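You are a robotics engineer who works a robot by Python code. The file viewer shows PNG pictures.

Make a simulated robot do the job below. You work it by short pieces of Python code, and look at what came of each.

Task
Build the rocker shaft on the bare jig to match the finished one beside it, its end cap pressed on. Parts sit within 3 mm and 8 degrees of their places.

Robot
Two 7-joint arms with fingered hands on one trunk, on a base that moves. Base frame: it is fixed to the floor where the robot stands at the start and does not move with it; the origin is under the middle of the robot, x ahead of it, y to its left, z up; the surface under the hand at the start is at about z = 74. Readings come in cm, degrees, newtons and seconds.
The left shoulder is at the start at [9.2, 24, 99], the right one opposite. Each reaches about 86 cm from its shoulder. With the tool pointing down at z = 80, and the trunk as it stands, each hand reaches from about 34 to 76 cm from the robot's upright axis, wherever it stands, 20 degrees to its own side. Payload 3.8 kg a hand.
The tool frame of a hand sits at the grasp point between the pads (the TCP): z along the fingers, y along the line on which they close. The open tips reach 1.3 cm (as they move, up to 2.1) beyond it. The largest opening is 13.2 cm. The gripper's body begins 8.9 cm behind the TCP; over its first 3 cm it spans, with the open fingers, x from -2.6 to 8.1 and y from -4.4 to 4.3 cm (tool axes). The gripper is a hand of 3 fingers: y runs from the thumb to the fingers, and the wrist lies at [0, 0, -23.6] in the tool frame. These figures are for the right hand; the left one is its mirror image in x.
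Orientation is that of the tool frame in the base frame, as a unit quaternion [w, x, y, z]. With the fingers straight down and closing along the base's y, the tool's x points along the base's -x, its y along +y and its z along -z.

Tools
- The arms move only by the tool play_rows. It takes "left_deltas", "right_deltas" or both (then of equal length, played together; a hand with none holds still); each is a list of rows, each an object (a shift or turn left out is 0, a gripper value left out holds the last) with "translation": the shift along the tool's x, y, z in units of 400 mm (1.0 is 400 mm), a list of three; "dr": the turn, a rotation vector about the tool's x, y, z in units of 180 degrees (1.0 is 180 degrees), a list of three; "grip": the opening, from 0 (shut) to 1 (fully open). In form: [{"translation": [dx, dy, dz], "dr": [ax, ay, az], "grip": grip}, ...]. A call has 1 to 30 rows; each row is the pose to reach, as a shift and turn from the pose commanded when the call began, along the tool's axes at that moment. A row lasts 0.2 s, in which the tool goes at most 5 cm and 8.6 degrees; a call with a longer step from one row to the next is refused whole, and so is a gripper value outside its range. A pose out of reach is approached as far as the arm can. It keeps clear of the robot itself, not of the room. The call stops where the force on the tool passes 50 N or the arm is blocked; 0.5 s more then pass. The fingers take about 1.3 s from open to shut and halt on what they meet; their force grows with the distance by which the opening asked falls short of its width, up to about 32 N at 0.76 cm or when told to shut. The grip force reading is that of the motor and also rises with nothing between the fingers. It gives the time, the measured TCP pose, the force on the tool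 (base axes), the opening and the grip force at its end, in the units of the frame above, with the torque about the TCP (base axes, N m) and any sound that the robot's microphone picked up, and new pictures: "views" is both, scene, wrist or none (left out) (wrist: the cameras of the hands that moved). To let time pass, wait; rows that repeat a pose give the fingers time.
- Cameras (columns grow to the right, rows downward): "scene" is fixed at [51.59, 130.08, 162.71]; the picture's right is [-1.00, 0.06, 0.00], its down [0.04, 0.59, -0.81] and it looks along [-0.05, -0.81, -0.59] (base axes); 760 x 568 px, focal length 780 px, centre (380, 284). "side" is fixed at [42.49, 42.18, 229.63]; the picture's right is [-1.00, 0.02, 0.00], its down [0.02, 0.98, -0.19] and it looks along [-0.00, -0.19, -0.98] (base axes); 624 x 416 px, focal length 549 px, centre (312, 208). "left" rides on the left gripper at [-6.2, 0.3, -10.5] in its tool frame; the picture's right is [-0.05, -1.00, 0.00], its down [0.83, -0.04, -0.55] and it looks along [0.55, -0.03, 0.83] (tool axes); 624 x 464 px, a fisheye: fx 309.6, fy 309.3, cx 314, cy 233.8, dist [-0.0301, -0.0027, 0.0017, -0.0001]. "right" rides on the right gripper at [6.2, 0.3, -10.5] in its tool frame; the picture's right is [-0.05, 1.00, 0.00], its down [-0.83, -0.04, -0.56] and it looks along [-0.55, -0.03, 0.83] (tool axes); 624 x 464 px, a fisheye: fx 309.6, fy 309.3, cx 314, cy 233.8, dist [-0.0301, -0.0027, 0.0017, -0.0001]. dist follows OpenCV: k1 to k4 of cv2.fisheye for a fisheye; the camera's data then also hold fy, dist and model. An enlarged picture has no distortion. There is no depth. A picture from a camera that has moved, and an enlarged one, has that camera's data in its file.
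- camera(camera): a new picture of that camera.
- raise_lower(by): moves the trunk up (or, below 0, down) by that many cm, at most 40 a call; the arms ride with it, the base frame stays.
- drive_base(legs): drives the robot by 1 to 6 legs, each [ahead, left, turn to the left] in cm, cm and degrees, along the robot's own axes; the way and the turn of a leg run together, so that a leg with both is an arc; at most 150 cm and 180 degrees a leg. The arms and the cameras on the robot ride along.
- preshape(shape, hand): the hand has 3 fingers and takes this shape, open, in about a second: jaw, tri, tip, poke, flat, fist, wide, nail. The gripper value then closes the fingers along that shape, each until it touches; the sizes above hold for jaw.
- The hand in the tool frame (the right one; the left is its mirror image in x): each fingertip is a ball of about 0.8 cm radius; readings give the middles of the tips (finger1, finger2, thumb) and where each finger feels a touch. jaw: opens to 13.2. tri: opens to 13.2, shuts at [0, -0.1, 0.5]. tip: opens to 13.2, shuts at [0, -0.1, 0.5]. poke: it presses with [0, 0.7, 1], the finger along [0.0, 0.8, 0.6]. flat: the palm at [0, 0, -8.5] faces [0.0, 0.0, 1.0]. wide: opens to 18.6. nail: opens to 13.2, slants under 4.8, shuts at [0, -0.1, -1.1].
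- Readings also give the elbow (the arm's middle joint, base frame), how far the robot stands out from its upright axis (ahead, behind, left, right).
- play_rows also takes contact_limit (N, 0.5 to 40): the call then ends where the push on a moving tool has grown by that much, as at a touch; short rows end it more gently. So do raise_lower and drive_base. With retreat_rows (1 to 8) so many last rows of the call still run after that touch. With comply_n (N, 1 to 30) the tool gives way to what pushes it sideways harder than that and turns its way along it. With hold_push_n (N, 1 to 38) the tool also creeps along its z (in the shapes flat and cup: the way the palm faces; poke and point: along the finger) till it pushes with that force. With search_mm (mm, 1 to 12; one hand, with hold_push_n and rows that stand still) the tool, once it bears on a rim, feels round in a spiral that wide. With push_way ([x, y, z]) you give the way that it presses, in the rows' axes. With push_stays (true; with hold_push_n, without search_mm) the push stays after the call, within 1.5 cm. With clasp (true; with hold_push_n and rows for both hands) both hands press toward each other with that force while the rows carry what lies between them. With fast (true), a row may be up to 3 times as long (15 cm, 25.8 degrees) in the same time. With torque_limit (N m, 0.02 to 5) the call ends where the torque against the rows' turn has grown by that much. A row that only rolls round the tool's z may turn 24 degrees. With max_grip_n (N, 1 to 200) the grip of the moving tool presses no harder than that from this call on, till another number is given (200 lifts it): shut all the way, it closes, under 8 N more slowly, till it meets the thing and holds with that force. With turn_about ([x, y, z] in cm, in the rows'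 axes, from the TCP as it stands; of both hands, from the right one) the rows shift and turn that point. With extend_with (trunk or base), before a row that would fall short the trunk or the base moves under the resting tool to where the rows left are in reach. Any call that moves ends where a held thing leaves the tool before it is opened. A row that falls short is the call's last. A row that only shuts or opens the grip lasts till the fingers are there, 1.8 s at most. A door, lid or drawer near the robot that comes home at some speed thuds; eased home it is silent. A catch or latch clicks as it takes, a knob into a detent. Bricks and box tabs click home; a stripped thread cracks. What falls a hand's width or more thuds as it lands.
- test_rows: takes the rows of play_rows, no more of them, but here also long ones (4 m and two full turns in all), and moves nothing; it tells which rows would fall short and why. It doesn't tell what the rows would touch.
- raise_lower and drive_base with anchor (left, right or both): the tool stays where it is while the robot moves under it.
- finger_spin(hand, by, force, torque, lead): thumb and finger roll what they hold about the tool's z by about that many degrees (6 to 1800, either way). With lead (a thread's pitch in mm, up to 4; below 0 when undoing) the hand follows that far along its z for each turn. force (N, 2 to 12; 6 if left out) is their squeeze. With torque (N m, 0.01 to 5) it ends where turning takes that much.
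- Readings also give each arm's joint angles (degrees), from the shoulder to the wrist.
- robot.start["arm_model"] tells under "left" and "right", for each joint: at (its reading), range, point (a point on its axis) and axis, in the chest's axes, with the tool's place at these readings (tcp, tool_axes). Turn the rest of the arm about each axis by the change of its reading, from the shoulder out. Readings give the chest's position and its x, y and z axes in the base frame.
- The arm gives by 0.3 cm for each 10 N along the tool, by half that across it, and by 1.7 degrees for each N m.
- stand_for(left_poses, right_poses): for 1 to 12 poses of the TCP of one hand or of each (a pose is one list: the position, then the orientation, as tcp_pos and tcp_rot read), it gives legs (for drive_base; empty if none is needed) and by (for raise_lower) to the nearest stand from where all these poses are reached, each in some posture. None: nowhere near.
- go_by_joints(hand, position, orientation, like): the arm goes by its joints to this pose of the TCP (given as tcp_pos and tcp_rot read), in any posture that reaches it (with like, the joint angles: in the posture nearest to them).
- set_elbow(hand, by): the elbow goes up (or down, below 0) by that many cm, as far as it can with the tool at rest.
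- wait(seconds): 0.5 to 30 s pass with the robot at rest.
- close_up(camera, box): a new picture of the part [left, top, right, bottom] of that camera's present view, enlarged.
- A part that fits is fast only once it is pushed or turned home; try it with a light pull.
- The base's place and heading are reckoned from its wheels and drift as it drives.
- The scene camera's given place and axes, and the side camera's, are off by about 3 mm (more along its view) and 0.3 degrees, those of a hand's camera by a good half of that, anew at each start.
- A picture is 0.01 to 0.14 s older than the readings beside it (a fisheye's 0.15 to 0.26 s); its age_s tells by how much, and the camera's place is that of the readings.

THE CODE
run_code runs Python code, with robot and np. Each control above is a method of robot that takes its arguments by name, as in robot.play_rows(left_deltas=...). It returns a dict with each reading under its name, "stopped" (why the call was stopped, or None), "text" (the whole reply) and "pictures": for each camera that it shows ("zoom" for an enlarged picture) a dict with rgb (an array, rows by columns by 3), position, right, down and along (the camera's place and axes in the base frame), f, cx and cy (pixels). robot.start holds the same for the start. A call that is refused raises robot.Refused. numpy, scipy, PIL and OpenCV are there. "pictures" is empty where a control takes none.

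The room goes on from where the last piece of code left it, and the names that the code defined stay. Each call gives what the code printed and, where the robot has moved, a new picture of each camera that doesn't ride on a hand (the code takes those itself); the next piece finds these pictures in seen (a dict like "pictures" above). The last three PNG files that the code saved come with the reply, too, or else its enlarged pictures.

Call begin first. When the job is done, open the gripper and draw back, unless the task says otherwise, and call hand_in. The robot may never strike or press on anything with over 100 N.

Request:
begin()

```text
The code runs in /workdir/runs/start0.
time: 0.0
left_tcp_pos: [30.35, 31.76, 106.6]
left_tcp_rot: [0.0, 0.0, 1.0, 0.0]
left_wrist_force: [0.2, -0.6, 0.4]
left_torque: [-0.03, -0.02, 0.0]
left_grip_width: 13.19
left_grasp_force: 0.0
left_shape: jaw
left_fingertips: [[-1.22, 7.42, 0.51], [1.24, 7.41, 0.49], [0.04, -7.59, 0.39]]
left_joint angles: [59.3, 124.5, 18.9, 114.4, -39.1, 112.2, -40.5]
left_elbow: [11.5, 50.59, 116.98]
right_tcp_pos: [37.24, -1.52, 113.46]
right_tcp_rot: [0.0, 0.0, 1.0, 0.0]
right_wrist_force: [-0.1, 0.5, -0.3]
right_torque: [0.02, -0.01, 0.04]
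right_grip_width: 13.2
right_grasp_force: 0.0
right_shape: jaw
right_fingertips: [[1.21, 7.46, 0.49], [-1.15, 7.45, 0.54], [0.0, -7.45, 0.43]]
right_joint angles: [159.0, 46.1, -65.2, 85.6, 129.8, -115.2, -1.4]
right_elbow: [34.1, -27.67, 122.95]
trunk travel left (down, up): [-30.0, 18.2]
robot x, y, heading: [0.2, 0.04, -0.0]
stands out: [43.1, 28.9, 58.6, 34.5]
chest position: [5.55, 0.1, 100.18]
chest axes: [[0.8433, 0.0, -0.5375], [0.0, 1.0, 0.0], [0.5375, 0.0, 0.8433]]
at 0 s; pictures: scene, side
```

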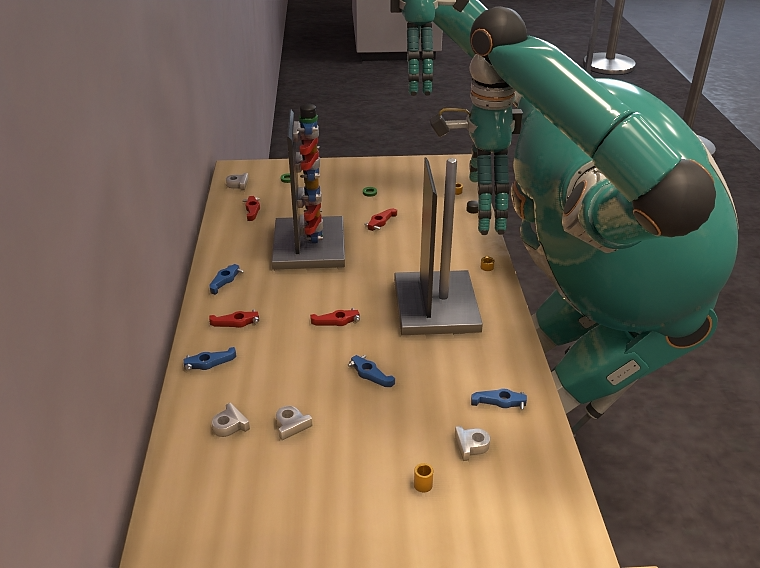

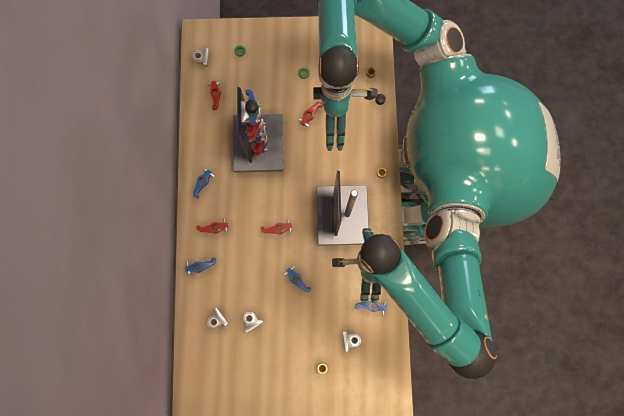

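```python
print(robot.start.keys())
print(robot.start['arm_model'])
from PIL import Image
def save(p,name):
    Image.fromarray(p['rgb']).save(name)
r=robot.close_up(camera='scene',box=[250,90,370,280]); save(r['pictures']['zoom'],'a.png'); print(r['text'])
print({k:v for k,v in r['pictures']['zoom'].items() if k!='rgb'}, r['pictures']['zoom']['rgb'].shape)
r=robot.close_up(camera='side',box=[170,20,420,200]); save(r['pictures']['zoom'],'b.png')
r=robot.close_up(camera='side',box=[170,190,420,400]); save(r['pictures']['zoom'],'c.png')
```

```text
dict_keys(['stopped', 'text', 'time', 'left_tcp_pos', 'left_tcp_rot', 'left_wrist_force', 'left_torque', 'left_grip_width', 'left_grasp_force', 'left_shape', 'left_fingertips', 'left_joint angles', 'left_elbow', 'right_tcp_pos', 'right_tcp_rot', 'right_wrist_force', 'right_torque', 'right_grip_width', 'right_grasp_force', 'right_shape', 'right_fingertips', 'right_joint angles', 'right_elbow', 'trunk travel left (down, up)', 'robot x, y, heading', 'stands out', 'chest position', 'chest axes', 'pictures', 'arm_model'])
{'left': {'at': [59.26, 124.53, 18.89, 114.44, -39.11, 112.19, -40.55], 'range': [[-66.0, 170.0], [-23.0, 147.0], [-147.0, 147.0], [2.0, 144.0], [-164.0, 164.0], [-115.0, 115.0], [-172.0, 172.0]], 'point': [[2.0, 17.39, 0.0], [3.75, 24.0, 0.95], [1.28, 32.38, 5.09], [-3.86, 50.82, 17.4], [-1.38, 45.99, 25.76], [4.78, 31.75, 38.75], [7.74, 31.75, 34.11]], 'axis': [[0.0, -0.9553, -0.2955], [0.5112, -0.254, 0.8211], [0.2561, -0.8669, -0.4276], [0.9417, 0.3236, -0.0919], [-0.3044, 0.7039, -0.6417], [0.6405, 0.6499, 0.4091], [-0.5378, -0.0006, 0.8431]], 'slides': [False, False, False, False, False, False, False], 'tcp': [17.49, 31.76, 18.82], 'tool_axes': [[-0.8431, 0.0002, -0.5378], [-0.0001, 1.0, 0.0006], [0.5378, 0.0006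, -0.8431]]}, 'right': {'at': [159.04, 46.13, -65.17, 85.64, 129.82, -115.16, -1.36], 'range': [[-66.0, 170.0], [-23.0, 147.0], [-147.0, 147.0], [2.0, 144.0], [-164.0, 164.0], [-115.0, 115.0], [-172.0, 172.0]], 'point': [[2.0, -17.39, 0.0], [2.73, -23.13, 3.77], [5.76, -25.26, 12.7], [12.13, -27.51, 34.44], [11.1, -19.75, 40.62], [6.83, -1.44, 48.11], [9.79, -1.44, 43.47]], 'axis': [[0.0, -0.9553, 0.2955], [0.9338, -0.1057, -0.3417], [0.313, -0.2208, 0.9237], [-0.9202, -0.3113, 0.2374], [-0.2106, 0.9048, 0.37], [0.8428, -0.0237, 0.5378], [0.5379, 0.0, -0.843]], 'slides': [False, False, False, False, False, False, False], 'tcp': [19.55, -1.44, 28.18], 'tool_axes': [[-0.843, 0.0, -0.5379], [0.0, 1.0, 0.0], [0.5379, 0.0, -0.843]]}}
2.99 times; it has an f, cx and cy of its own
{'position': array([ 51.59, 130.08, 162.71]), 'right': array([-0.9982,  0.0601,  0.    ]), 'down': array([ 0.0353,  0.5855, -0.8099]), 'along': array([-0.0487, -0.8084, -0.5866]), 'f': 2332.6, 'cx': 589.3, 'cy': 580.0, 'age_s': 0.039} (568, 760, 3)
at 0 s; pictures: a.png, b.png, c.png
```

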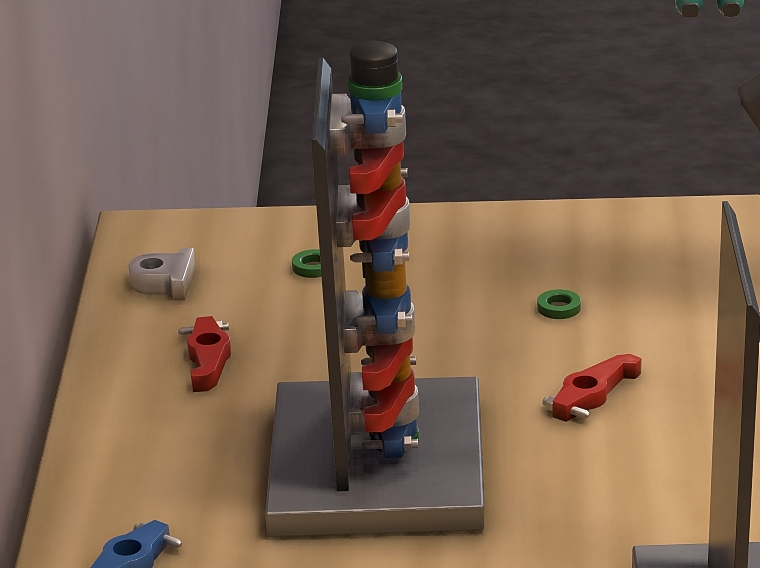

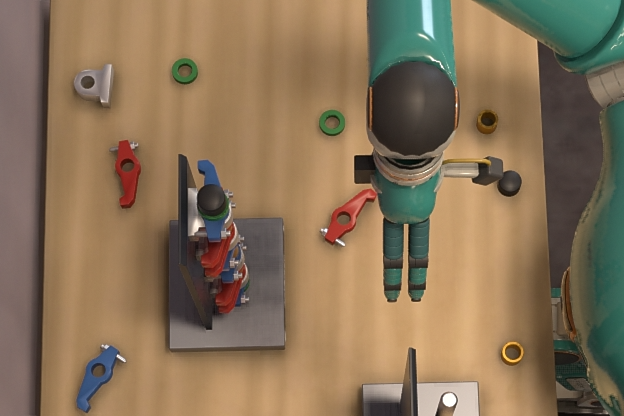

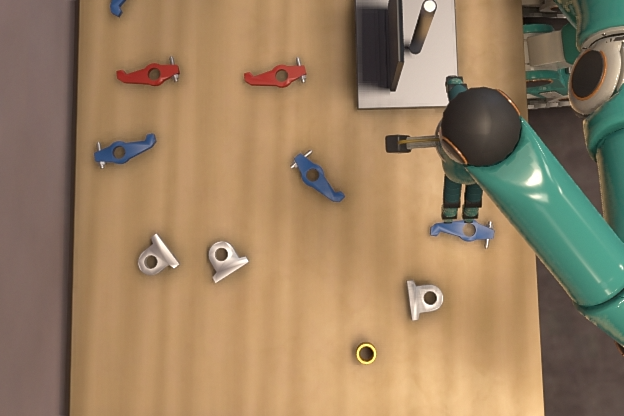

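```python
def zoom(cam,box,name=None):
    r=robot.close_up(camera=cam,box=[float(b) for b in box]); p=r['pictures']['zoom']
    if name: save(p,name)
    return p
z1=zoom('scene',[260,95,360,170],'a.png')
z2=zoom('scene',[260,140,360,215],'b.png')
z3=zoom('scene',[260,190,360,265],'c.png')
print(z1['f'],z1['cx'],z1['cy'])
```

```text
5909.3 910.1 1431.4
at 0 s; pictures: a.png, b.png, c.png
```

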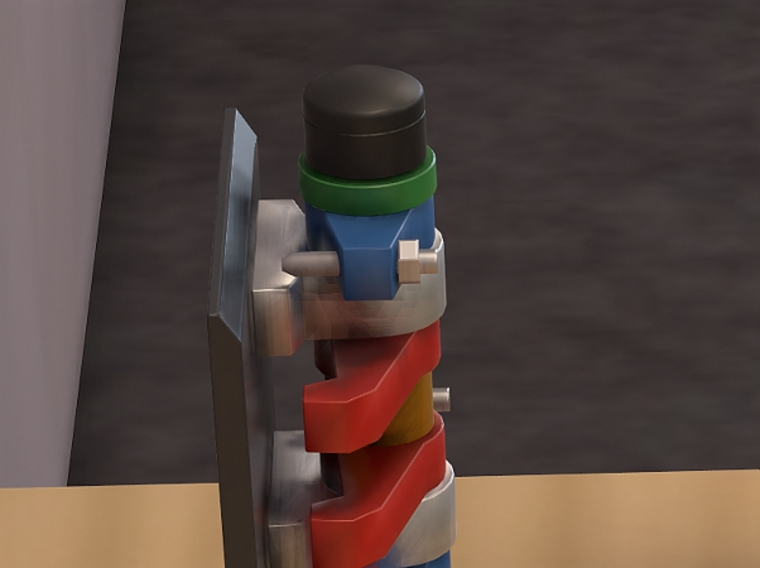

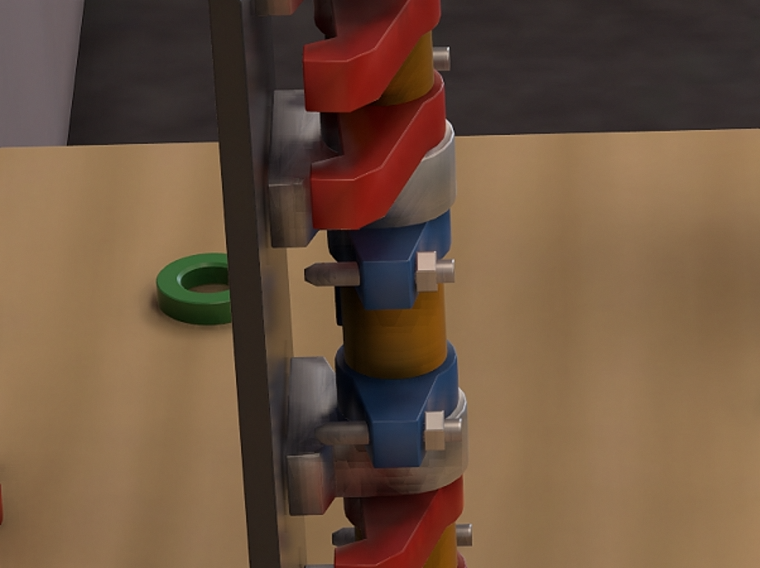

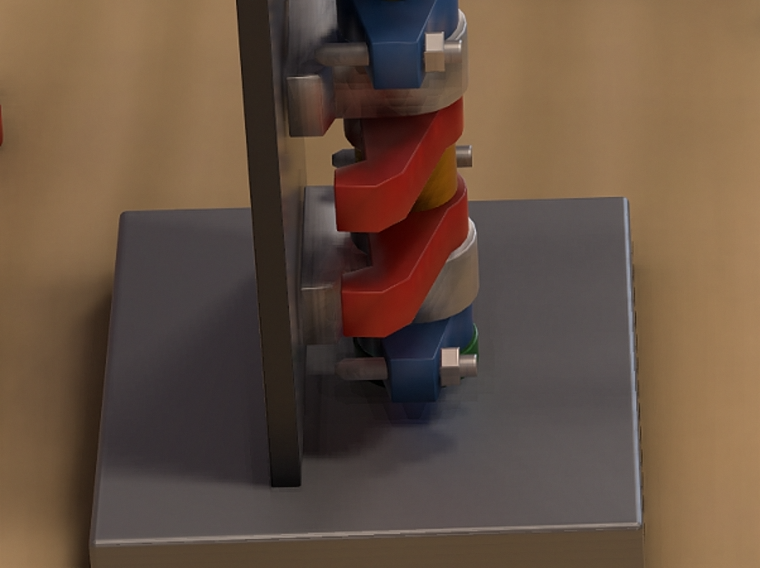

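```python
import cv2
from scipy.spatial.transform import Rotation as Rot
np.set_printoptions(precision=3,suppress=True,linewidth=150)
def camR(p): return np.array([p['right'],p['down'],p['along']],float)
def ray(p,u,v):
    R=camR(p)
    if p.get('model') and 'fish' in str(p.get('model')):
        K=np.array([[p['f'],0,p['cx']],[0,p['fy'],p['cy']],[0,0,1.]])
        xy=cv2.fisheye.undistortPoints(np.array([[[u,v]]],float),K,np.array(p['dist'],float))[0,0]
        d=np.array([xy[0],xy[1],1])
    else:
        d=np.array([(u-p['cx'])/p['f'],(v-p['cy'])/p.get('fy',p['f']),1])
    d=R.T@d
    return np.array(p['position'],float),d/np.linalg.norm(d)
def onz(p,u,v,z):
    o,d=ray(p,u,v); return o+d*(z-o[2])/d[2]
def proj(p,X):
    X=np.atleast_2d(np.array(X,float)); c=(X-np.array(p['position']))@camR(p).T
    if p.get('model') and 'fish' in str(p.get('model')):
        r=np.hypot(c[:,0],c[:,1]); th=np.arctan2(r,c[:,2]); k=p['dist']
        td=th*(1+k[0]*th**2+k[1]*th**4+k[2]*th**6+k[3]*th**8); s=td/np.maximum(r,1e-9)
        return np.c_[p['f']*c[:,0]*s+p['cx'],p['fy']*c[:,1]*s+p['cy']]
    return np.c_[p['f']*c[:,0]/c[:,2]+p['cx'],p.get('fy',p['f'])*c[:,1]/c[:,2]+p['cy']]
def tri(obs):
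    A=np.zeros((3,3));b=np.zeros(3);rs=[]
    for p,u,v in obs:
        o,d=ray(p,u,v);M=np.eye(3)-np.outer(d,d);A+=M;b+=M@o;rs.append((o,M))
    X=np.linalg.solve(A,b)
    return X,[float(np.linalg.norm(M@(X-o))) for o,M in rs]
def cam(c,name=None):
    p=robot.camera(camera=c)['pictures'][c]
    if name: save(p,name)
    return p
pl=cam('left','a.png'); pr=cam('right','b.png')
print({k:v for k,v in pl.items() if k!='rgb'})
zj=zoom('scene',[370,145,510,345],'c.png')
```

```text
{'position': array([ 36.49,  32.21, 117.26]), 'right': array([ 0.053, -0.999, -0.002]), 'down': array([-0.831, -0.045,  0.554]), 'along': array([-0.553, -0.028, -0.833]), 'f': 309.6, 'cx': 314.0, 'cy': 233.8, 'fy': 309.3, 'dist': array([-0.03 , -0.003,  0.002, -0.   ]), 'model': 'fisheye', 'age_s': 0.245}
at 0 s; pictures: a.png, b.png, c.png
```

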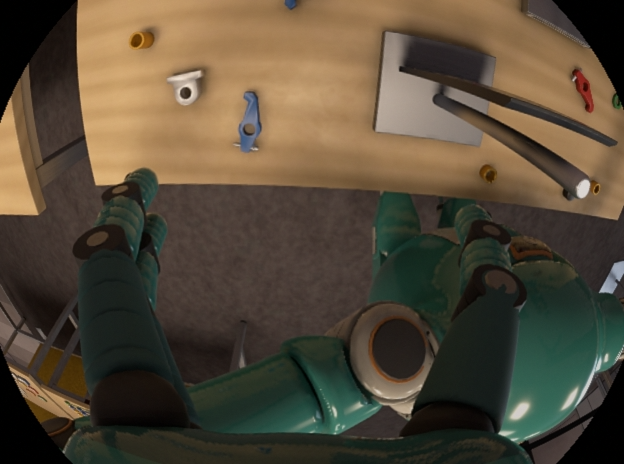

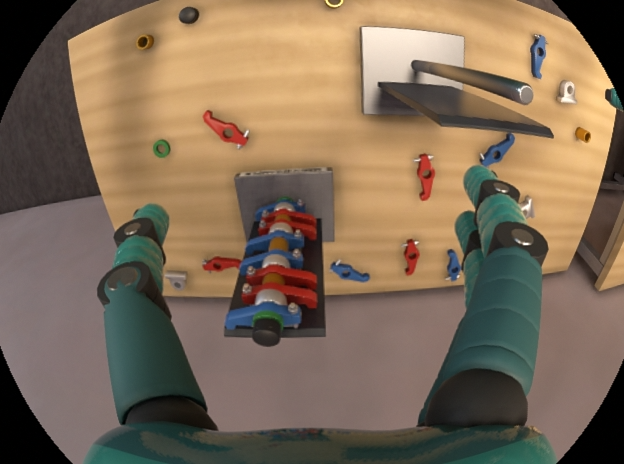

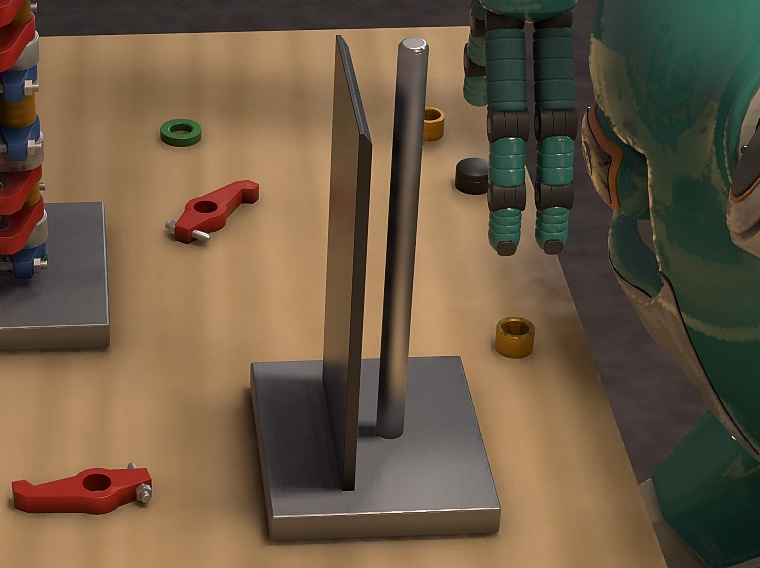

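```python
zr=zoom('right',[200,160,350,360],'a.png')
zs=zoom('side',[290,160,400,250],'b.png')
zs2=zoom('side',[205,80,315,180],'c.png')
for z in (zr,zs,zs2): print({k:v for k,v in z.items() if k!='rgb'})
```

```text
{'position': array([ 31.08,  -1.1 , 123.98]), 'right': array([ 0.053,  0.999, -0.   ]), 'down': array([ 0.831, -0.044,  0.555]), 'along': array([ 0.554, -0.029, -0.832]), 'f': 870.2, 'cx': 438.2, 'cy': 223.4, 'age_s': 0.178}
{'position': array([ 42.49,  42.18, 229.63]), 'right': array([-1.   ,  0.022,  0.   ]), 'down': array([ 0.021,  0.982, -0.188]), 'along': array([-0.004, -0.188, -0.982]), 'f': 2537.5, 'cx': 159.5, 'cy': 221.9, 'age_s': 0.034}
{'position': array([ 42.49,  42.18, 229.63]), 'right': array([-1.   ,  0.022,  0.   ]), 'down': array([ 0.021,  0.982, -0.188]), 'along': array([-0.004, -0.188, -0.982]), 'f': 2283.8, 'cx': 528.3, 'cy': 532.5, 'age_s': 0.034}
at 0 s; pictures: a.png, b.png, c.png
```

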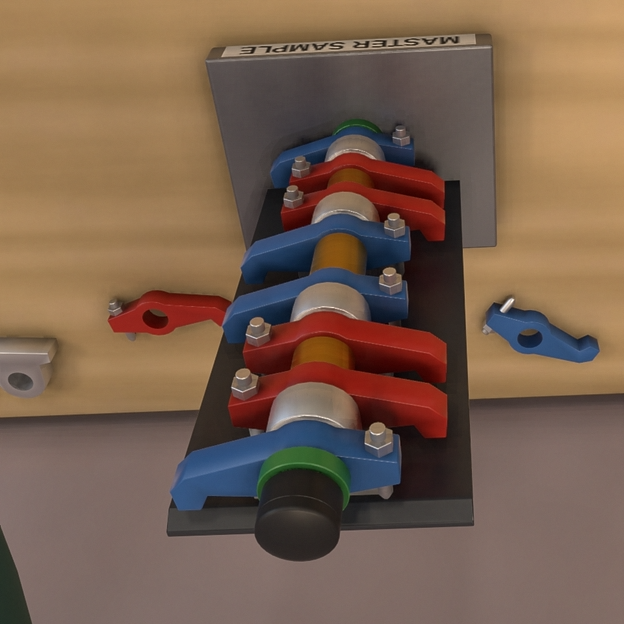

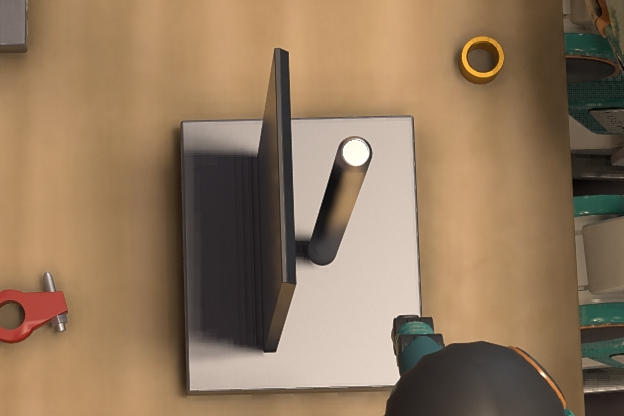

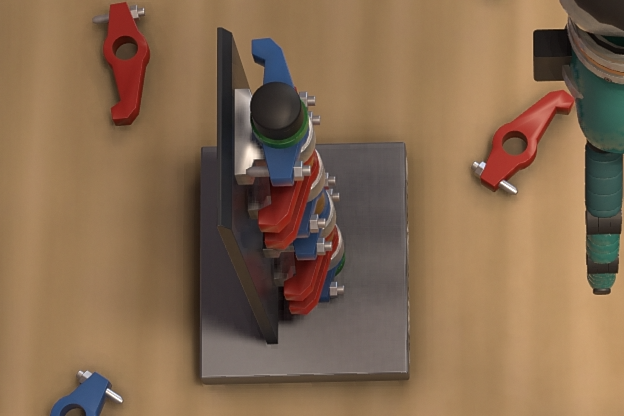

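```python
print('shaft top',tri([(zj,413,44),(zs,356,152)]))
print('shaft bot',tri([(zj,390,431),(zs,322,252)]))
print('plate top -y',tri([(zj,338,35),(zs,276,48)]))
print('plate top +y',tri([(zj,360,133),(zs,282,282)]))
print('plate bot +y -x',tri([(zj,354,490),(zs,276,351)]))
print('plate bot +y +x',tri([(zj,342,490),(zs,264,351)]))
print('base -y +x',tri([(zj,251,363),(zs,181,121)]))
print('base -y -x',tri([(zj,460,356),(zs,413,116)]))
print('base +y +x',tri([(zj,271,517),(zs,189,390)]))
print('base +y -x',onz(zj,499,508,76))
# master
print('cap top',tri([(z1,364,90),(zs2,276,107),(zr,297,527)]))
print('m base',onz(zs2,201,148,76),onz(zs2,405,143,76),onz(zs2,202,378,76),onz(zs2,409,373,76))
S=robot.start['pictures']
print('spacer',tri([(zj,515,326),(zs,483,58)]))
```

```text
shaft top (array([ 32.338,  14.648, 103.621]), [0.4407666186512855, 0.44076661865129185])
shaft bot (array([32.332, 14.796, 75.589]), [0.46529840429062247, 0.46529840429061436])
plate top -y (array([ 36.044,   8.491, 101.213]), [0.37547564983608006, 0.3754756498360891])
plate top +y (array([ 36.127,  20.891, 101.331]), [0.38226087905482625, 0.382260879054834])
plate bot +y -x (array([35.377, 20.892, 75.621]), [0.484730487223104, 0.48473048722310264])
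plate bot +y +x (array([36.126, 20.879, 75.645]), [0.49809551936134805, 0.4980955193613529])
base -y +x (array([40.828,  6.295, 75.422]), [0.46342851956843667, 0.4634285195684358])
base -y -x (array([26.373,  6.265, 75.397]), [0.4865989508885655, 0.4865989508885544])
base +y +x (array([40.794, 23.169, 75.527]), [0.5214706929561634, 0.5214706929561758])
base +y -x [27.114 23.67  76.   ]
cap top (array([ 56.43 ,  -7.265, 104.388]), [0.32571738679057977, 0.4159262545827458, 0.22204171304502424])
m base [ 64.399 -15.382  76.   ] [ 49.962 -15.438  76.   ] [64.246  1.414 76.   ] [49.882  1.37  76.   ]
spacer (array([21.856,  2.579, 75.219]), [0.5303797907222607, 0.5303797907222618])
at 0 s; pictures: none, as the robot has not moved
```

```python
def grip(hand,g,n=1,**kw):
    return robot.play_rows(**{hand+'_deltas':[{'grip':float(g)}]*n},**kw)
ims=[]
for sh in ['tip','tri','nail']:
    r=robot.preshape(shape=sh,hand='right')
    print(sh,r['right_fingertips'],r['right_grip_width'])
    for g in [0.7,0.4,0.22,0.0]:
        r=grip('right',g,2)
        print('  ',g,r['right_fingertips'],r['right_grip_width'],r['right_grasp_force'])
        if g==0.22:
            ims.append(np.hstack([cam('right')['rgb'],cv2.resize(zoom('scene',[370,0,490,110])['rgb'],(620,464))]))
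Image.fromarray(np.vstack(ims)).save('a.png')
print(r['text'])
```

```text
tip [[1.21, 7.46, 0.49], [-1.15, 7.45, 0.54], [0.0, -7.45, 0.43]] 13.2
   0.7 [[1.17, 5.25, 0.48], [-1.17, 5.2, 0.49], [0.0, -5.37, 0.33]] 8.75 0.1
   0.4 [[1.21, 3.31, 0.45], [-1.21, 3.31, 0.49], [-0.01, -3.43, 0.46]] 5.19 0.1
   0.22 [[1.25, 2.24, 0.48], [-1.23, 2.27, 0.49], [-0.02, -2.24, 0.43]] 2.8 0.1
   0.0 [[1.21, -0.29, 0.15], [-1.19, -0.18, 0.16], [0.03, 0.15, 0.0]] 0.02 32.3
tri [[1.27, 6.51, 0.93], [-1.17, 6.47, 0.86], [0.04, -6.95, 0.67]] 12.46
   0.7 [[1.24, 5.43, 0.48], [-1.18, 5.43, 0.51], [0.02, -5.5, 0.4]] 9.14 0.1
   0.4 [[1.21, 3.29, 0.48], [-1.15, 3.4, 0.52], [0.04, -3.66, 0.43]] 5.28 0.0
   0.22 [[1.18, 2.19, 0.57], [-1.19, 2.19, 0.53], [0.03, -2.3, 0.48]] 2.81 0.0
   0.0 [[1.19, -0.08, 0.35], [-1.19, -0.05, 0.34], [-0.03, 0.14, 0.02]] 0.0 31.7
nail [[1.18, 6.63, 0.76], [-1.17, 6.62, 0.83], [-0.02, -7.01, 0.59]] 12.24
   0.7 [[1.18, 5.39, 0.43], [-1.17, 5.38, 0.59], [0.03, -5.52, 0.52]] 9.09 0.1
   0.4 [[1.22, 3.43, -0.73], [-1.2, 3.36, -0.76], [0.03, -3.7, -0.81]] 5.28 0.0
   0.22 [[1.21, 2.15, -1.03], [-1.15, 2.23, -1.09], [0.0, -2.35, -1.15]] 2.88 0.1
   0.0 [[1.24, 0.1, -1.31], [-1.2, 0.0, -1.29], [0.01, -0.39, -1.5]] 0.01 32.4
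time: 22.2
left_tcp_pos: [30.35, 31.76, 106.6]
left_tcp_rot: [0.0, 0.0, 1.0, 0.0]
left_wrist_force: [0.2, 0.6, 1.1]
left_mean force: [-0.01, -0.01, 0.06]
left_torque: [-0.02, -0.02, 0.01]
left_grip_width: 13.19
left_grasp_force: 0.1
left_shape: jaw
left_fingertips: [[-1.22, 7.42, 0.51], [1.24, 7.41, 0.49], [0.04, -7.59, 0.39]]
left_joint angles: [59.3, 124.5, 18.9, 114.4, -39.1, 112.2, -40.5]
left_elbow: [11.5, 50.59, 116.98]
right_tcp_pos: [37.24, -1.52, 113.46]
right_tcp_rot: [0.0, 0.0, 1.0, 0.0]
right_wrist_force: [0.6, 0.3, 0.1]
right_mean force: [0.27, 0.06, 0.06]
right_torque: [0.02, 0.02, 0.0]
right_grip_width: 0.01
right_grasp_force: 32.4
right_shape: nail
right_fingertips: [[1.24, 0.1, -1.31], [-1.2, 0.0, -1.29], [0.01, -0.39, -1.5]]
right_joint angles: [159.0, 46.1, -65.2, 85.6, 129.8, -115.2, -1.4]
right_elbow: [34.1, -27.67, 122.95]
right joints allow a turn about the tool's z of: [180.0, -170.0]
trunk travel left (down, up): [-30.0, 18.2]
robot x, y, heading: [0.2, 0.04, -0.0]
stands out: [43.1, 28.9, 58.6, 34.5]
chest position: [5.55, 0.1, 100.18]
chest axes: [[0.8432, 0.0, -0.5375], [0.0, 1.0, 0.0], [0.5375, 0.0, 0.8432]]
at 22 s; pictures: scene, side, a.png
```

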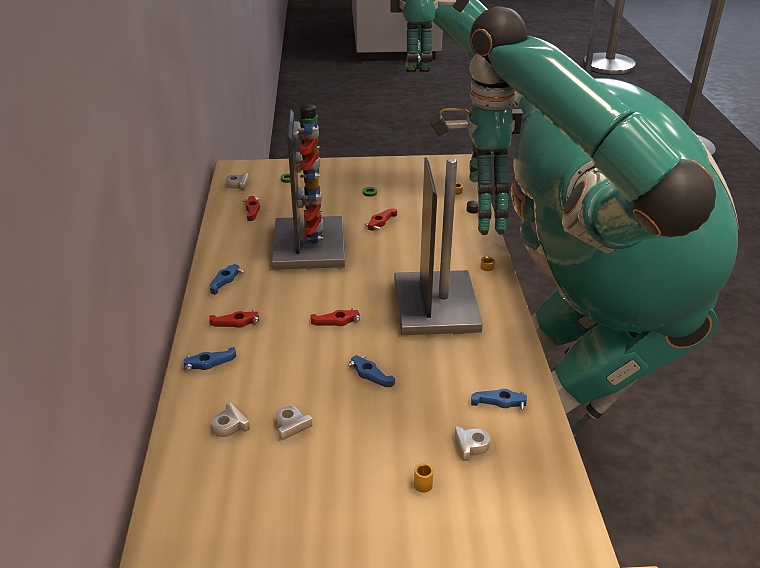

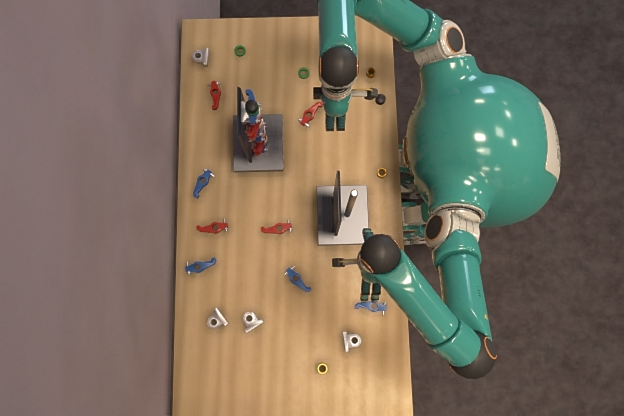

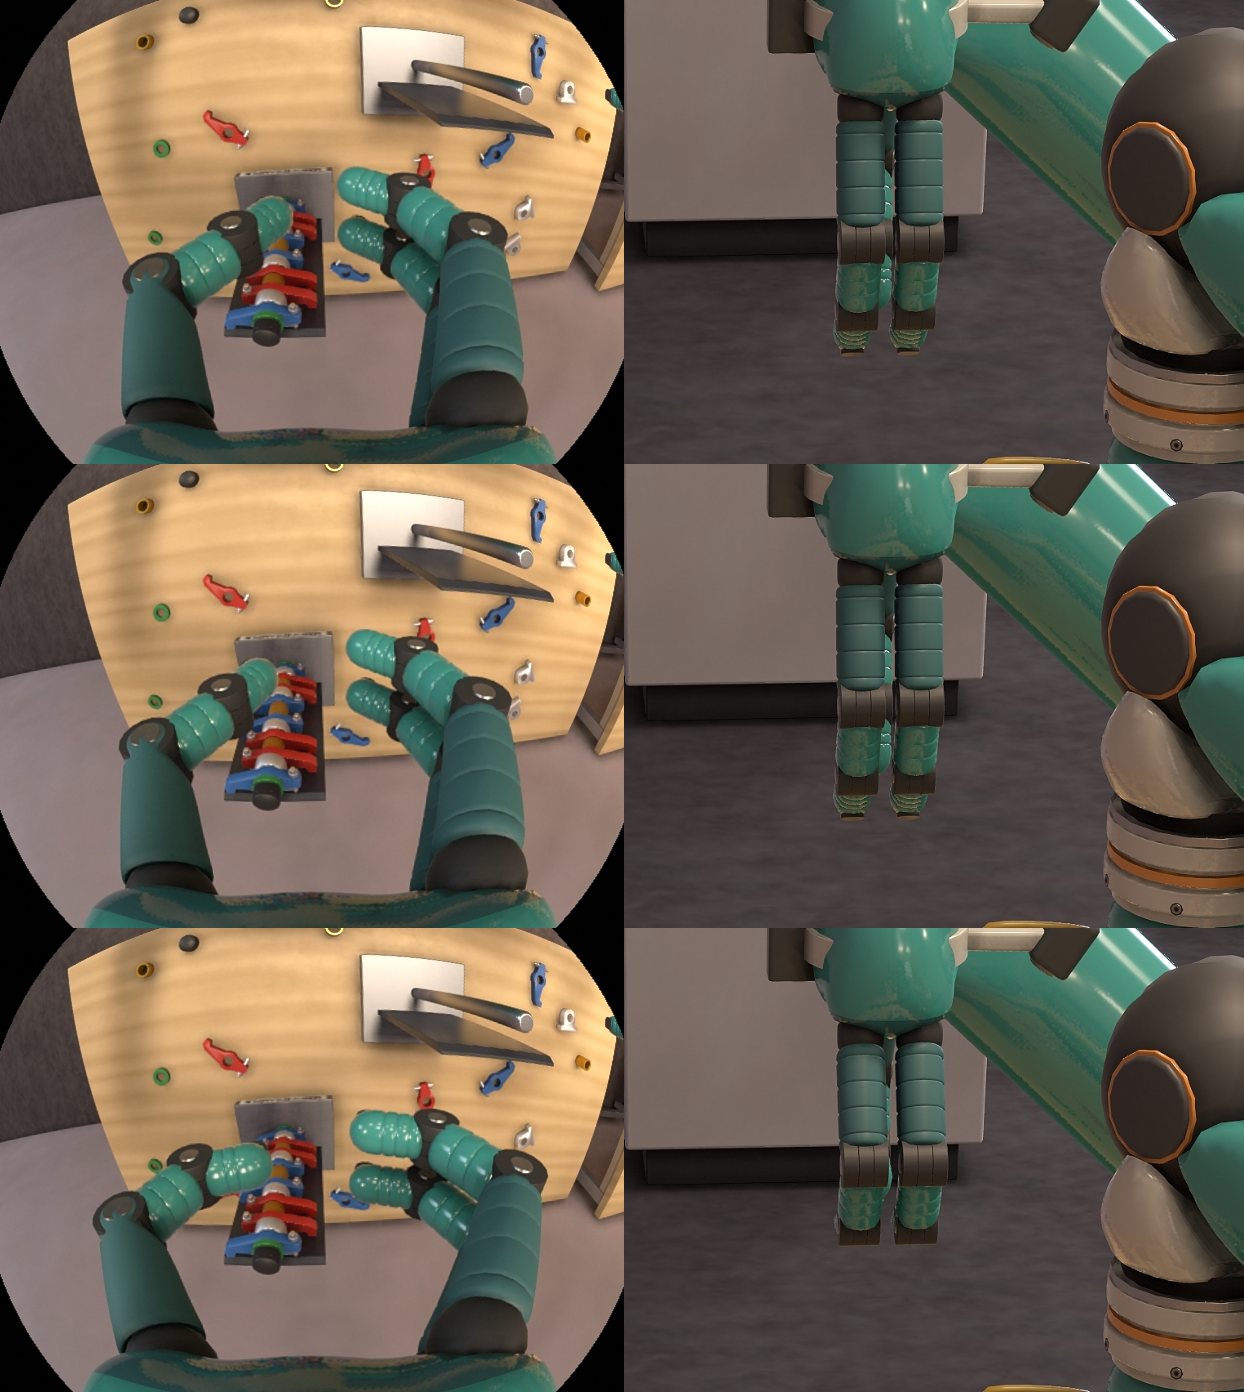

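```python
ST={}
def upd(r):
    for k,v in r.items():
        if k not in('pictures','text'): ST[k]=v
    return r
def q2R(q): return Rot.from_quat([q[1],q[2],q[3],q[0]]).as_matrix()
def R2q(R):
    q=Rot.from_matrix(R).as_quat(); return [float(q[3]),float(q[0]),float(q[1]),float(q[2])]
def Rz(a): return Rot.from_euler('z',a,degrees=True).as_matrix()
def Ry(a): return Rot.from_euler('y',a,degrees=True).as_matrix()
def Rx(a): return Rot.from_euler('x',a,degrees=True).as_matrix()
def Rd(yaw=0,tilt=0): return Rz(yaw)@Ry(-tilt)@np.diag([-1.,1,-1])
def pose(h): return np.array(ST[h+'_tcp_pos'],float),q2R(ST[h+'_tcp_rot'])
def yawof(R): return np.degrees(np.arctan2(-R[0,1],R[1,1]))
def mkrow(p0,R0,p,R,g=None):
    d={'translation':[float(x) for x in R0.T@(np.array(p)-p0)/40],'dr':[float(x) for x in Rot.from_matrix(R0.T@R).as_rotvec()/np.pi]}
    if g is not None: d['grip']=float(g)
    return d
def test(h,p,R):
    p0,R0=pose(h); return robot.test_rows(**{h+'_deltas':[mkrow(p0,R0,p,R)]})
def grip(h,g,n=1,**kw):
    return upd(robot.play_rows(**{h+'_deltas':[{'grip':float(g)}]*n},**kw))
def wait(s=0.5): return upd(robot.wait(seconds=s))
upd(robot.preshape(shape='jaw',hand='right'))
ps=S['side']
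parts={'pedA':(201,56),'wA':(239,50),'wB':(304,73),'spA':(370,72),'cap':(381,98),'redA':(215,91),'redB':(310,115),'blueA':(204,180),'spB':(382,172),'redC':(215,227),'redD':(280,228),'blueB':(198,266),'blueC':(295,276),'blueD':(375,307),'pedB':(214,323),'pedC':(249,318),'pedD':(355,341),'spC':(323,368)}
P={k:onz(ps,*v,75.3) for k,v in parts.items()}
for k,v in P.items(): print(k,v)
print('table',[onz(ps,*v,74) for v in [(182,19),(392,16),(173,410),(412,410)]])
print(test('left',[32.3,14.7,108],Rd(0))['text'])
print(test('right',[32.3,14.7,108],Rd(0))['text'])
print(test('right',[32.3,14.7,108],Rd(0)).keys())
r=robot.camera(camera='left'); print(r.keys())
```

```text
pedA [ 74.359 -34.802  75.3  ]
wA [ 62.884 -36.504  75.3  ]
wB [ 43.344 -28.633  75.3  ]
spA [ 23.514 -28.519  75.3  ]
cap [ 20.586 -20.184  75.3  ]
redA [ 70.003 -23.478  75.3  ]
redB [ 41.824 -15.325  75.3  ]
blueA [72.874  3.766 75.3  ]
spB [21.329  2.511 75.3  ]
redC [69.54  17.582 75.3  ]
redD [51.066 18.274 75.3  ]
blueB [74.184 28.549 75.3  ]
blueC [47.021 31.935 75.3  ]
blueD [25.029 40.949 75.3  ]
pedB [69.514 44.309 75.3  ]
pedC [59.884 43.17  75.3  ]
pedD [30.897 49.976 75.3  ]
spC [39.831 56.905 75.3  ]
table [array([ 80.694, -47.874,  74.   ]), array([ 15.779, -47.464,  74.   ]), array([80.529, 67.062, 74.   ]), array([16.094, 68.473, 74.   ])]
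every row is in reach
left fingertips at the last pose, as now bent (base frame): [[33.5, 22.1, 107.5], [31.1, 22.1, 107.5], [32.3, 7.2, 107.6]]
every row is in reach
right fingertips at the last pose, as now bent (base frame): [[31.0, 22.1, 107.4], [33.4, 22.1, 107.4], [32.2, 7.4, 107.5]]
dict_keys(['stopped', 'text', 'every row is in reach', 'right fingertips at the last pose, as now bent (base frame)', 'pictures'])
dict_keys(['stopped', 'text', 'taken', 'pictures'])
at 23 s; pictures: scene, side
```

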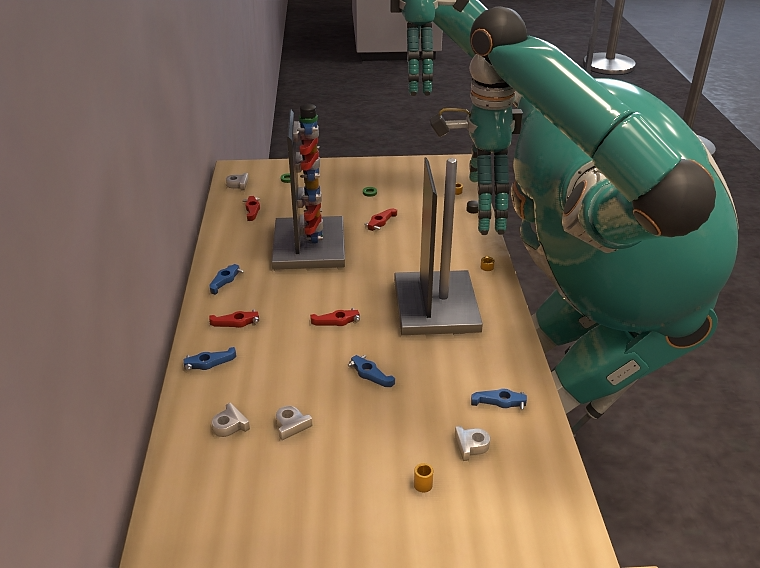

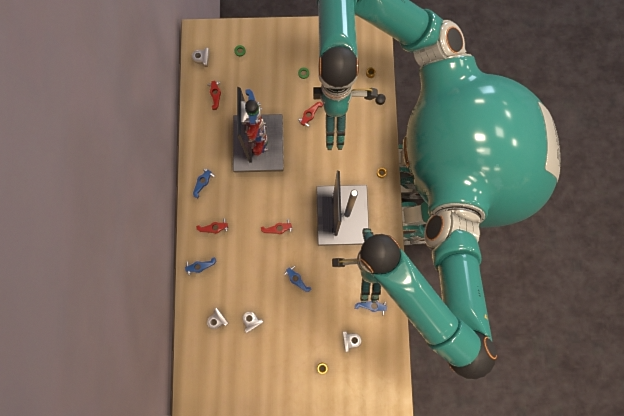

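```python
for k,v in P.items():
    h='left' if v[1]>0 else 'right'
    ps_=[list(map(float,[v[0],v[1],75.2]))+R2q(Rd(0)), list(map(float,[v[0],v[1],85]))+R2q(Rd(0))]
    try:
        r=robot.stand_for(**{h+'_poses':ps_}); print(k,h,r['text'].replace('\n',' | '))
    except Exception as e: print(k,e)
print(test('right',[43.3,-28.6,75.3],Rd(0))['text'])
print(test('left',[69.5,17.6,75.3],Rd(0))['text'])
print(test('left',[74,28.5,75.3],Rd(0))['text'])
```

```text
pedA right legs: [[15.0, -7.5, 0.0], [0.0, 0.0, 15.0]] | by: 10.0
wA right legs: [[0.0, -7.5, 0.0], [0.0, 0.0, 15.0]] | by: 0.0
wB right legs: [] | by: 0.0
spA right legs: [[-7.5, 0.0, 0.0]] | by: 0.0
cap right legs: [[-15.0, 0.0, 0.0]] | by: 0.0
redA right legs: [[15.0, 0.0, 0.0]] | by: 10.0
redB right legs: [] | by: 0.0
blueA left legs: [[15.0, 0.0, 0.0], [0.0, 0.0, -15.0]] | by: 10.0
spB left legs: [[-7.5, 0.0, 0.0]] | by: 0.0
redC left legs: [[15.0, 0.0, 0.0]] | by: 10.0
redD left legs: [] | by: 0.0
blueB left legs: [[15.0, 0.0, 0.0], [0.0, 0.0, -15.0]] | by: 10.0
blueC left legs: [] | by: 0.0
blueD left legs: [] | by: 0.0
pedB left legs: [[15.0, 0.0, 0.0], [0.0, 0.0, -15.0]] | by: 10.0
pedC left legs: [[7.5, 0.0, 0.0]] | by: 10.0
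pedD left legs: [] | by: 0.0
spC left legs: [] | by: 0.0
every row is in reach
right fingertips at the last pose, as now bent (base frame): [[42.0, -21.2, 74.7], [44.4, -21.2, 74.7], [43.2, -35.9, 74.8]]
left hand would fall short: row 1 (row 1: joint 2 at its end (1 is at the shoulder); short by 18.9 cm and 0.0 degrees; another posture of the arm reaches the last pose; with extend_with the robot looks for a place from which the rows are in reach)
left fingertips at the last pose, as now bent (base frame): [[70.7, 25.0, 74.9], [68.3, 25.0, 74.9], [69.5, 10.1, 74.9]]
left hand would fall short: row 1 (row 1: joint 2 at its end (1 is at the shoulder); short by 17.9 cm and 0.0 degrees; the last pose is in reach with the trunk moved by -10.0 cm; with extend_with the robot looks for a place from which the rows are in reach)
left fingertips at the last pose, as now bent (base frame): [[75.2, 35.9, 74.9], [72.8, 35.9, 74.9], [74.0, 21.0, 75.0]]
at 23 s; pictures: scene, side
```

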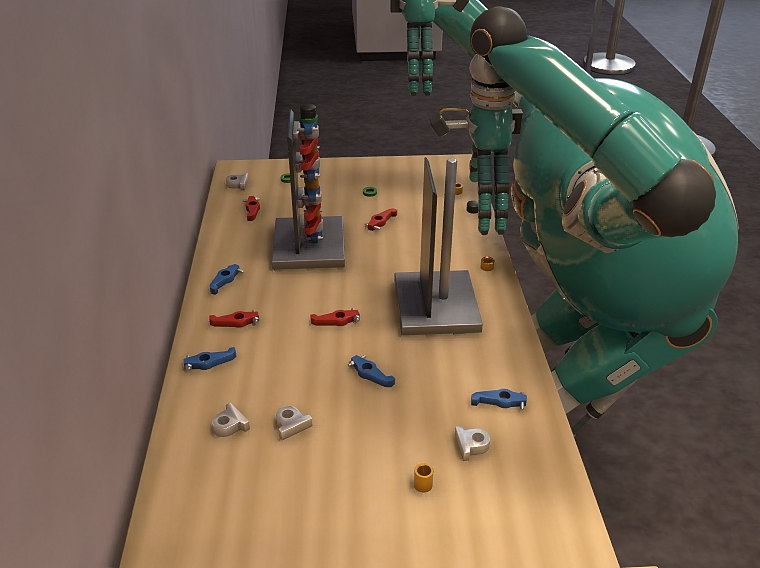

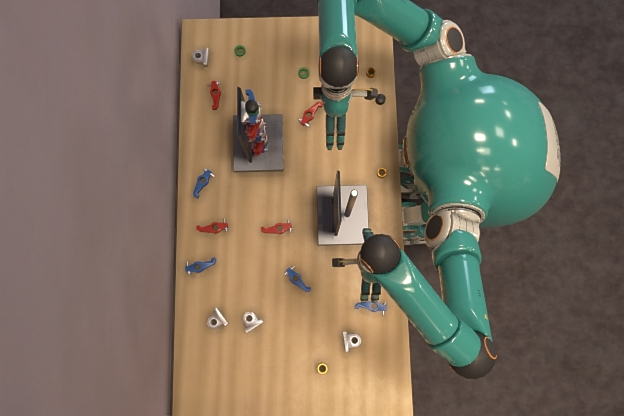

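```python
AM=robot.start['arm_model']
def chest():
    return np.array(ST['chest position'],float),np.array(ST['chest axes'],float).T
def fk(h,q,ch=None):
    m=AM[h]; c,C=ch if ch is not None else chest()
    R=np.eye(3);t=np.zeros(3);pts=[];axs=[]
    for i in range(7):
        a=np.array(m['axis'][i]);a=a/np.linalg.norm(a);p=np.array(m['point'][i])
        pts.append(R@p+t);axs.append(R@a)
        Ri=Rot.from_rotvec(a*np.radians(q[i]-m['at'][i])).as_matrix()
        t=R@(p-Ri@p)+t;R=R@Ri
    tcp=R@np.array(m['tcp'])+t;T=R@np.array(m['tool_axes']).T
    return C@tcp+c,C@T,np.array(pts)@C.T+c,np.array(axs)@C.T
for h in('left','right'):
    a=fk(h,ST[h+'_joint angles']);print(a[0],a[1],a[2],sep='\n')
r=upd(robot.raise_lower(by=10)); print(r['text'])
r=upd(robot.raise_lower(by=8)); print(r['text'])
```

```text
[ 30.419  31.857 106.675]
[[-1.    -0.     0.001]
 [-0.001  1.    -0.   ]
 [-0.001 -0.001 -1.   ]]
[[  7.237  17.49   99.105]
 [  9.224  24.1    98.966]
 [  9.367  32.482 103.78 ]
 [ 11.649  50.929 116.915]
 [ 18.228  46.104 122.643]
 [ 30.397  31.872 130.313]
 [ 30.403  31.866 124.81 ]]
[ 37.213  -1.347 113.405]
[[-1.     0.    -0.   ]
 [ 0.     1.    -0.001]
 [ 0.    -0.001 -1.   ]]
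[[  7.237 -17.29   99.105]
 [  9.879 -23.03  101.891]
 [ 17.239 -25.156 107.788]
 [ 34.309 -27.395 122.685]
 [ 36.772 -19.634 128.445]
 [ 37.217  -1.321 137.049]
 [ 37.215  -1.327 131.545]]
time: 25.1
left_tcp_pos: [30.37, 31.9, 116.55]
left_tcp_rot: [-0.002, 0.0, 1.0, 0.0]
left_wrist_force: [-0.3, -0.4, -0.7]
left_torque: [0.0, -0.02, 0.0]
left_grip_width: 13.19
left_grasp_force: 0.2
left_shape: jaw
left_fingertips: [[-1.22, 7.42, 0.51], [1.24, 7.41, 0.49], [0.04, -7.59, 0.39]]
left_joint angles: [40.3, 126.8, 23.5, 111.4, -40.2, 107.8, -46.0]
left_elbow: [9.21, 49.86, 129.12]
right_tcp_pos: [37.16, -1.45, 123.35]
right_tcp_rot: [-0.002, 0.0, 1.0, -0.001]
right_wrist_force: [-0.6, 0.1, 0.0]
right_torque: [-0.03, -0.03, 0.02]
right_grip_width: 13.19
right_grasp_force: 0.1
right_shape: jaw
right_fingertips: [[1.17, 7.37, 0.53], [-1.19, 7.38, 0.65], [0.04, -7.47, 0.38]]
right_joint angles: [149.1, 44.5, -64.9, 82.2, 127.9, -115.2, -5.6]
right_elbow: [32.3, -27.07, 132.81]
trunk travel left (down, up): [-40.0, 8.2]
robot x, y, heading: [0.21, 0.04, -0.0]
stands out: [42.0, 28.0, 57.5, 34.3]
chest position: [3.41, -0.03, 109.97]
chest axes: [[0.9144, -0.0001, -0.4048], [0.0, 1.0, -0.0001], [0.4048, 0.0001, 0.9144]]
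time: 26.7
left_tcp_pos: [30.57, 31.86, 124.51]
left_tcp_rot: [-0.002, 0.001, 1.0, 0.0]
left_wrist_force: [-0.6, 0.1, 0.3]
left_torque: [-0.02, -0.01, -0.04]
left_grip_width: 13.19
left_grasp_force: 0.0
left_shape: jaw
left_fingertips: [[-1.22, 7.42, 0.51], [1.24, 7.41, 0.49], [0.04, -7.59, 0.39]]
left_joint angles: [7.7, 137.5, 26.0, 103.4, -38.0, 96.6, -59.6]
left_elbow: [4.43, 45.29, 142.53]
right_tcp_pos: [37.46, -1.45, 131.13]
right_tcp_rot: [-0.004, 0.001, 1.0, -0.001]
right_wrist_force: [-0.3, -0.9, -0.7]
right_torque: [0.02, 0.03, 0.0]
right_grip_width: 13.19
right_grasp_force: 0.0
right_shape: jaw
right_fingertips: [[1.17, 7.37, 0.53], [-1.19, 7.38, 0.65], [0.04, -7.47, 0.38]]
right_joint angles: [130.9, 38.8, -65.1, 72.7, 122.8, -115.6, -15.6]
right_elbow: [28.07, -25.92, 140.7]
trunk travel left (down, up): [-48.0, 0.2]
robot x, y, heading: [0.21, 0.04, -0.0]
stands out: [42.2, 28.0, 53.1, 33.1]
chest position: [-1.49, 0.11, 118.15]
chest axes: [[0.9908, -0.0001, -0.1356], [0.0001, 1.0, -0.0002], [0.1356, 0.0001, 0.9908]]
at 27 s; pictures: scene, side
```

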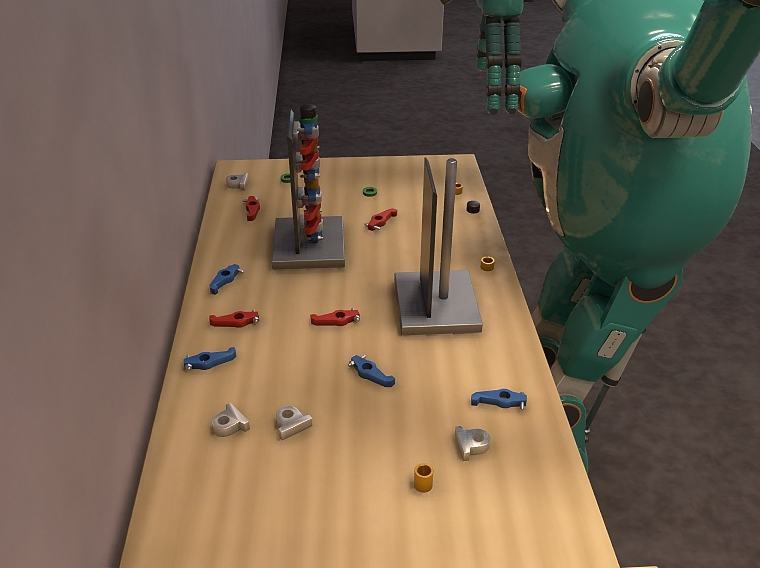

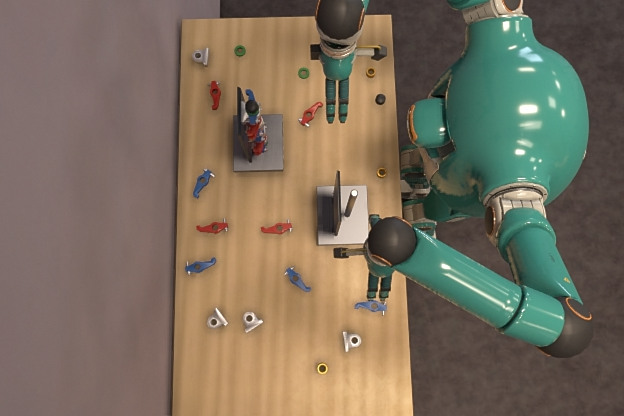

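```python
from scipy.optimize import least_squares
r=upd(robot.raise_lower(by=-8)); print(ST['chest position'],ST['chest axes'],ST['left_joint angles'],ST['right_joint angles'])
def ik(h,p,R,q0,ch=None,w=0.0):
    rg=np.array(AM[h]['range']);lo=rg[:,0]+2;hi=rg[:,1]-2
    q0=np.clip(q0,lo+.01,hi-.01)
    def f(q):
        t,T,_,_=fk(h,q,ch)
        return np.r_[t-p,30*Rot.from_matrix(T@R.T).as_rotvec(),(w+1e-3)*(q-q0)]
    s=least_squares(f,q0,bounds=(lo,hi),max_nfev=60)
    return s.x,np.linalg.norm(s.fun[:6])
# obstacles as boxes (lo,hi)
OBS={'bare':([31,8.3,74],[36.5,21.2,104.5]),'master':([54.3,-13.6,74],[60.8,-0.8,105]),'table':([16,-48,60],[81,68,74]),'wall':([82,-200,0],[200,200,300])}
def boxd(X,b):
    d=np.maximum(np.maximum(np.array(b[0])-X,X-np.array(b[1])),0);return np.linalg.norm(d,axis=-1)
def clear(h,q,ch=None,off=np.zeros(3)):
    t,T,pts,_=fk(h,q,ch)
    segs=[(pts[1],pts[3],7.0),(pts[3],pts[5],5.5),(pts[5],t-T[:,2]*10,4.6)]
    out={}
    for k,b in OBS.items():
        out[k]=round(min(float(boxd(np.linspace(a,c,25)+off,b).min()-rr) for a,c,rr in segs),1)
    return out
rng=np.random.default_rng(0)
def postures(h,p,R,ch=None,n=25):
    rg=np.array(AM[h]['range']);out=[]
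    for i in range(n):
        q,e=ik(h,np.array(p,float),R,rng.uniform(rg[:,0]*.8,rg[:,1]*.8),ch)
        if e<0.1: out.append(q)
    return sorted(out,key=lambda q:fk(h,q,ch)[2][3][2])
for h in('left','right'):
    print(h)
    for q in postures(h,[32.3,14.7,106],Rd(0),n=20): print(q.round(0),fk(h,q)[2][3].round(0),clear(h,q))
```

```text
[3.23, -0.07, 110.08] [[0.915, 0.0001, -0.4035], [0.0, 1.0, 0.0002], [0.4035, -0.0002, 0.915]] [37.4, 124.9, 27.9, 111.2, -41.1, 109.3, -44.5] [149.2, 44.4, -64.5, 82.2, 127.6, -115.4, -5.5]
left
[109.  63. -37. 129. -59. 113.   9.] [ 34.  42. 117.] {'bare': 6.9, 'master': 24.5, 'table': 30.7, 'wall': 40.9}
[119.  71. -51. 130. -57. 104.   3.] [ 31.  43. 121.] {'bare': 6.9, 'master': 24.5, 'table': 31.1, 'wall': 43.7}
[148.  78. -87. 130. -52.  87.  -8.] [ 26.  44. 129.] {'bare': 6.9, 'master': 24.5, 'table': 32.1, 'wall': 44.2}
[152.  78. -93. 130. 128. -85. 170.] [ 25.  44. 130.] {'bare': 6.9, 'master': 24.5, 'table': 32.2, 'wall': 44.2}
[152.  78. -93. 130. 128. -85. 170.] [ 25.  44. 130.] {'bare': 6.9, 'master': 24.5, 'table': 32.2, 'wall': 44.2}
[ 159.   77. -101.  130.  130.  -82.  167.] [ 24.  43. 132.] {'bare': 6.9, 'master': 24.5, 'table': 32.4, 'wall': 44.2}
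[ -7. 143.  64. 122. -43.  80. -22.] [ 19.  41. 133.] {'bare': 6.9, 'master': 24.5, 'table': 30.1, 'wall': 44.2}
[ -6. 144.  63. 122. 137. -80. 157.] [ 19.  41. 133.] {'bare': 6.9, 'master': 24.5, 'table': 30.1, 'wall': 44.2}
[ -1. 145.  57. 122. -41.  77. -25.] [ 18.  41. 134.] {'bare': 6.9, 'master': 24.5, 'table': 30.0, 'wall': 44.2}
[ -1. 145.  57. 122. -41.  77. -25.] [ 18.  41. 134.] {'bare': 6.9, 'master': 24.5, 'table': 30.0, 'wall': 44.2}
right
[ 126.   11.  -50.   88.   99. -113.   17.] [ 38. -12. 118.] {'bare': 6.9, 'master': 14.0, 'table': 31.3, 'wall': 37.5}
[ 126.   11.  -50.   88.   99. -113.   17.] [ 38. -12. 118.] {'bare': 6.9, 'master': 14.0, 'table': 31.3, 'wall': 37.5}
[ 126.   11.  -50.   88.   99. -113.   17.] [ 38. -12. 118.] {'bare': 6.9, 'master': 14.0, 'table': 31.3, 'wall': 37.5}
[ 130.   15.  -57.   88.  105. -107.   16.] [ 37. -13. 120.] {'bare': 6.9, 'master': 16.0, 'table': 31.5, 'wall': 37.8}
[137.  19. -66.  88. 112. -98.  13.] [ 36. -14. 124.] {'bare': 6.9, 'master': 19.5, 'table': 31.7, 'wall': 38.8}
at 28 s; pictures: scene, side
```

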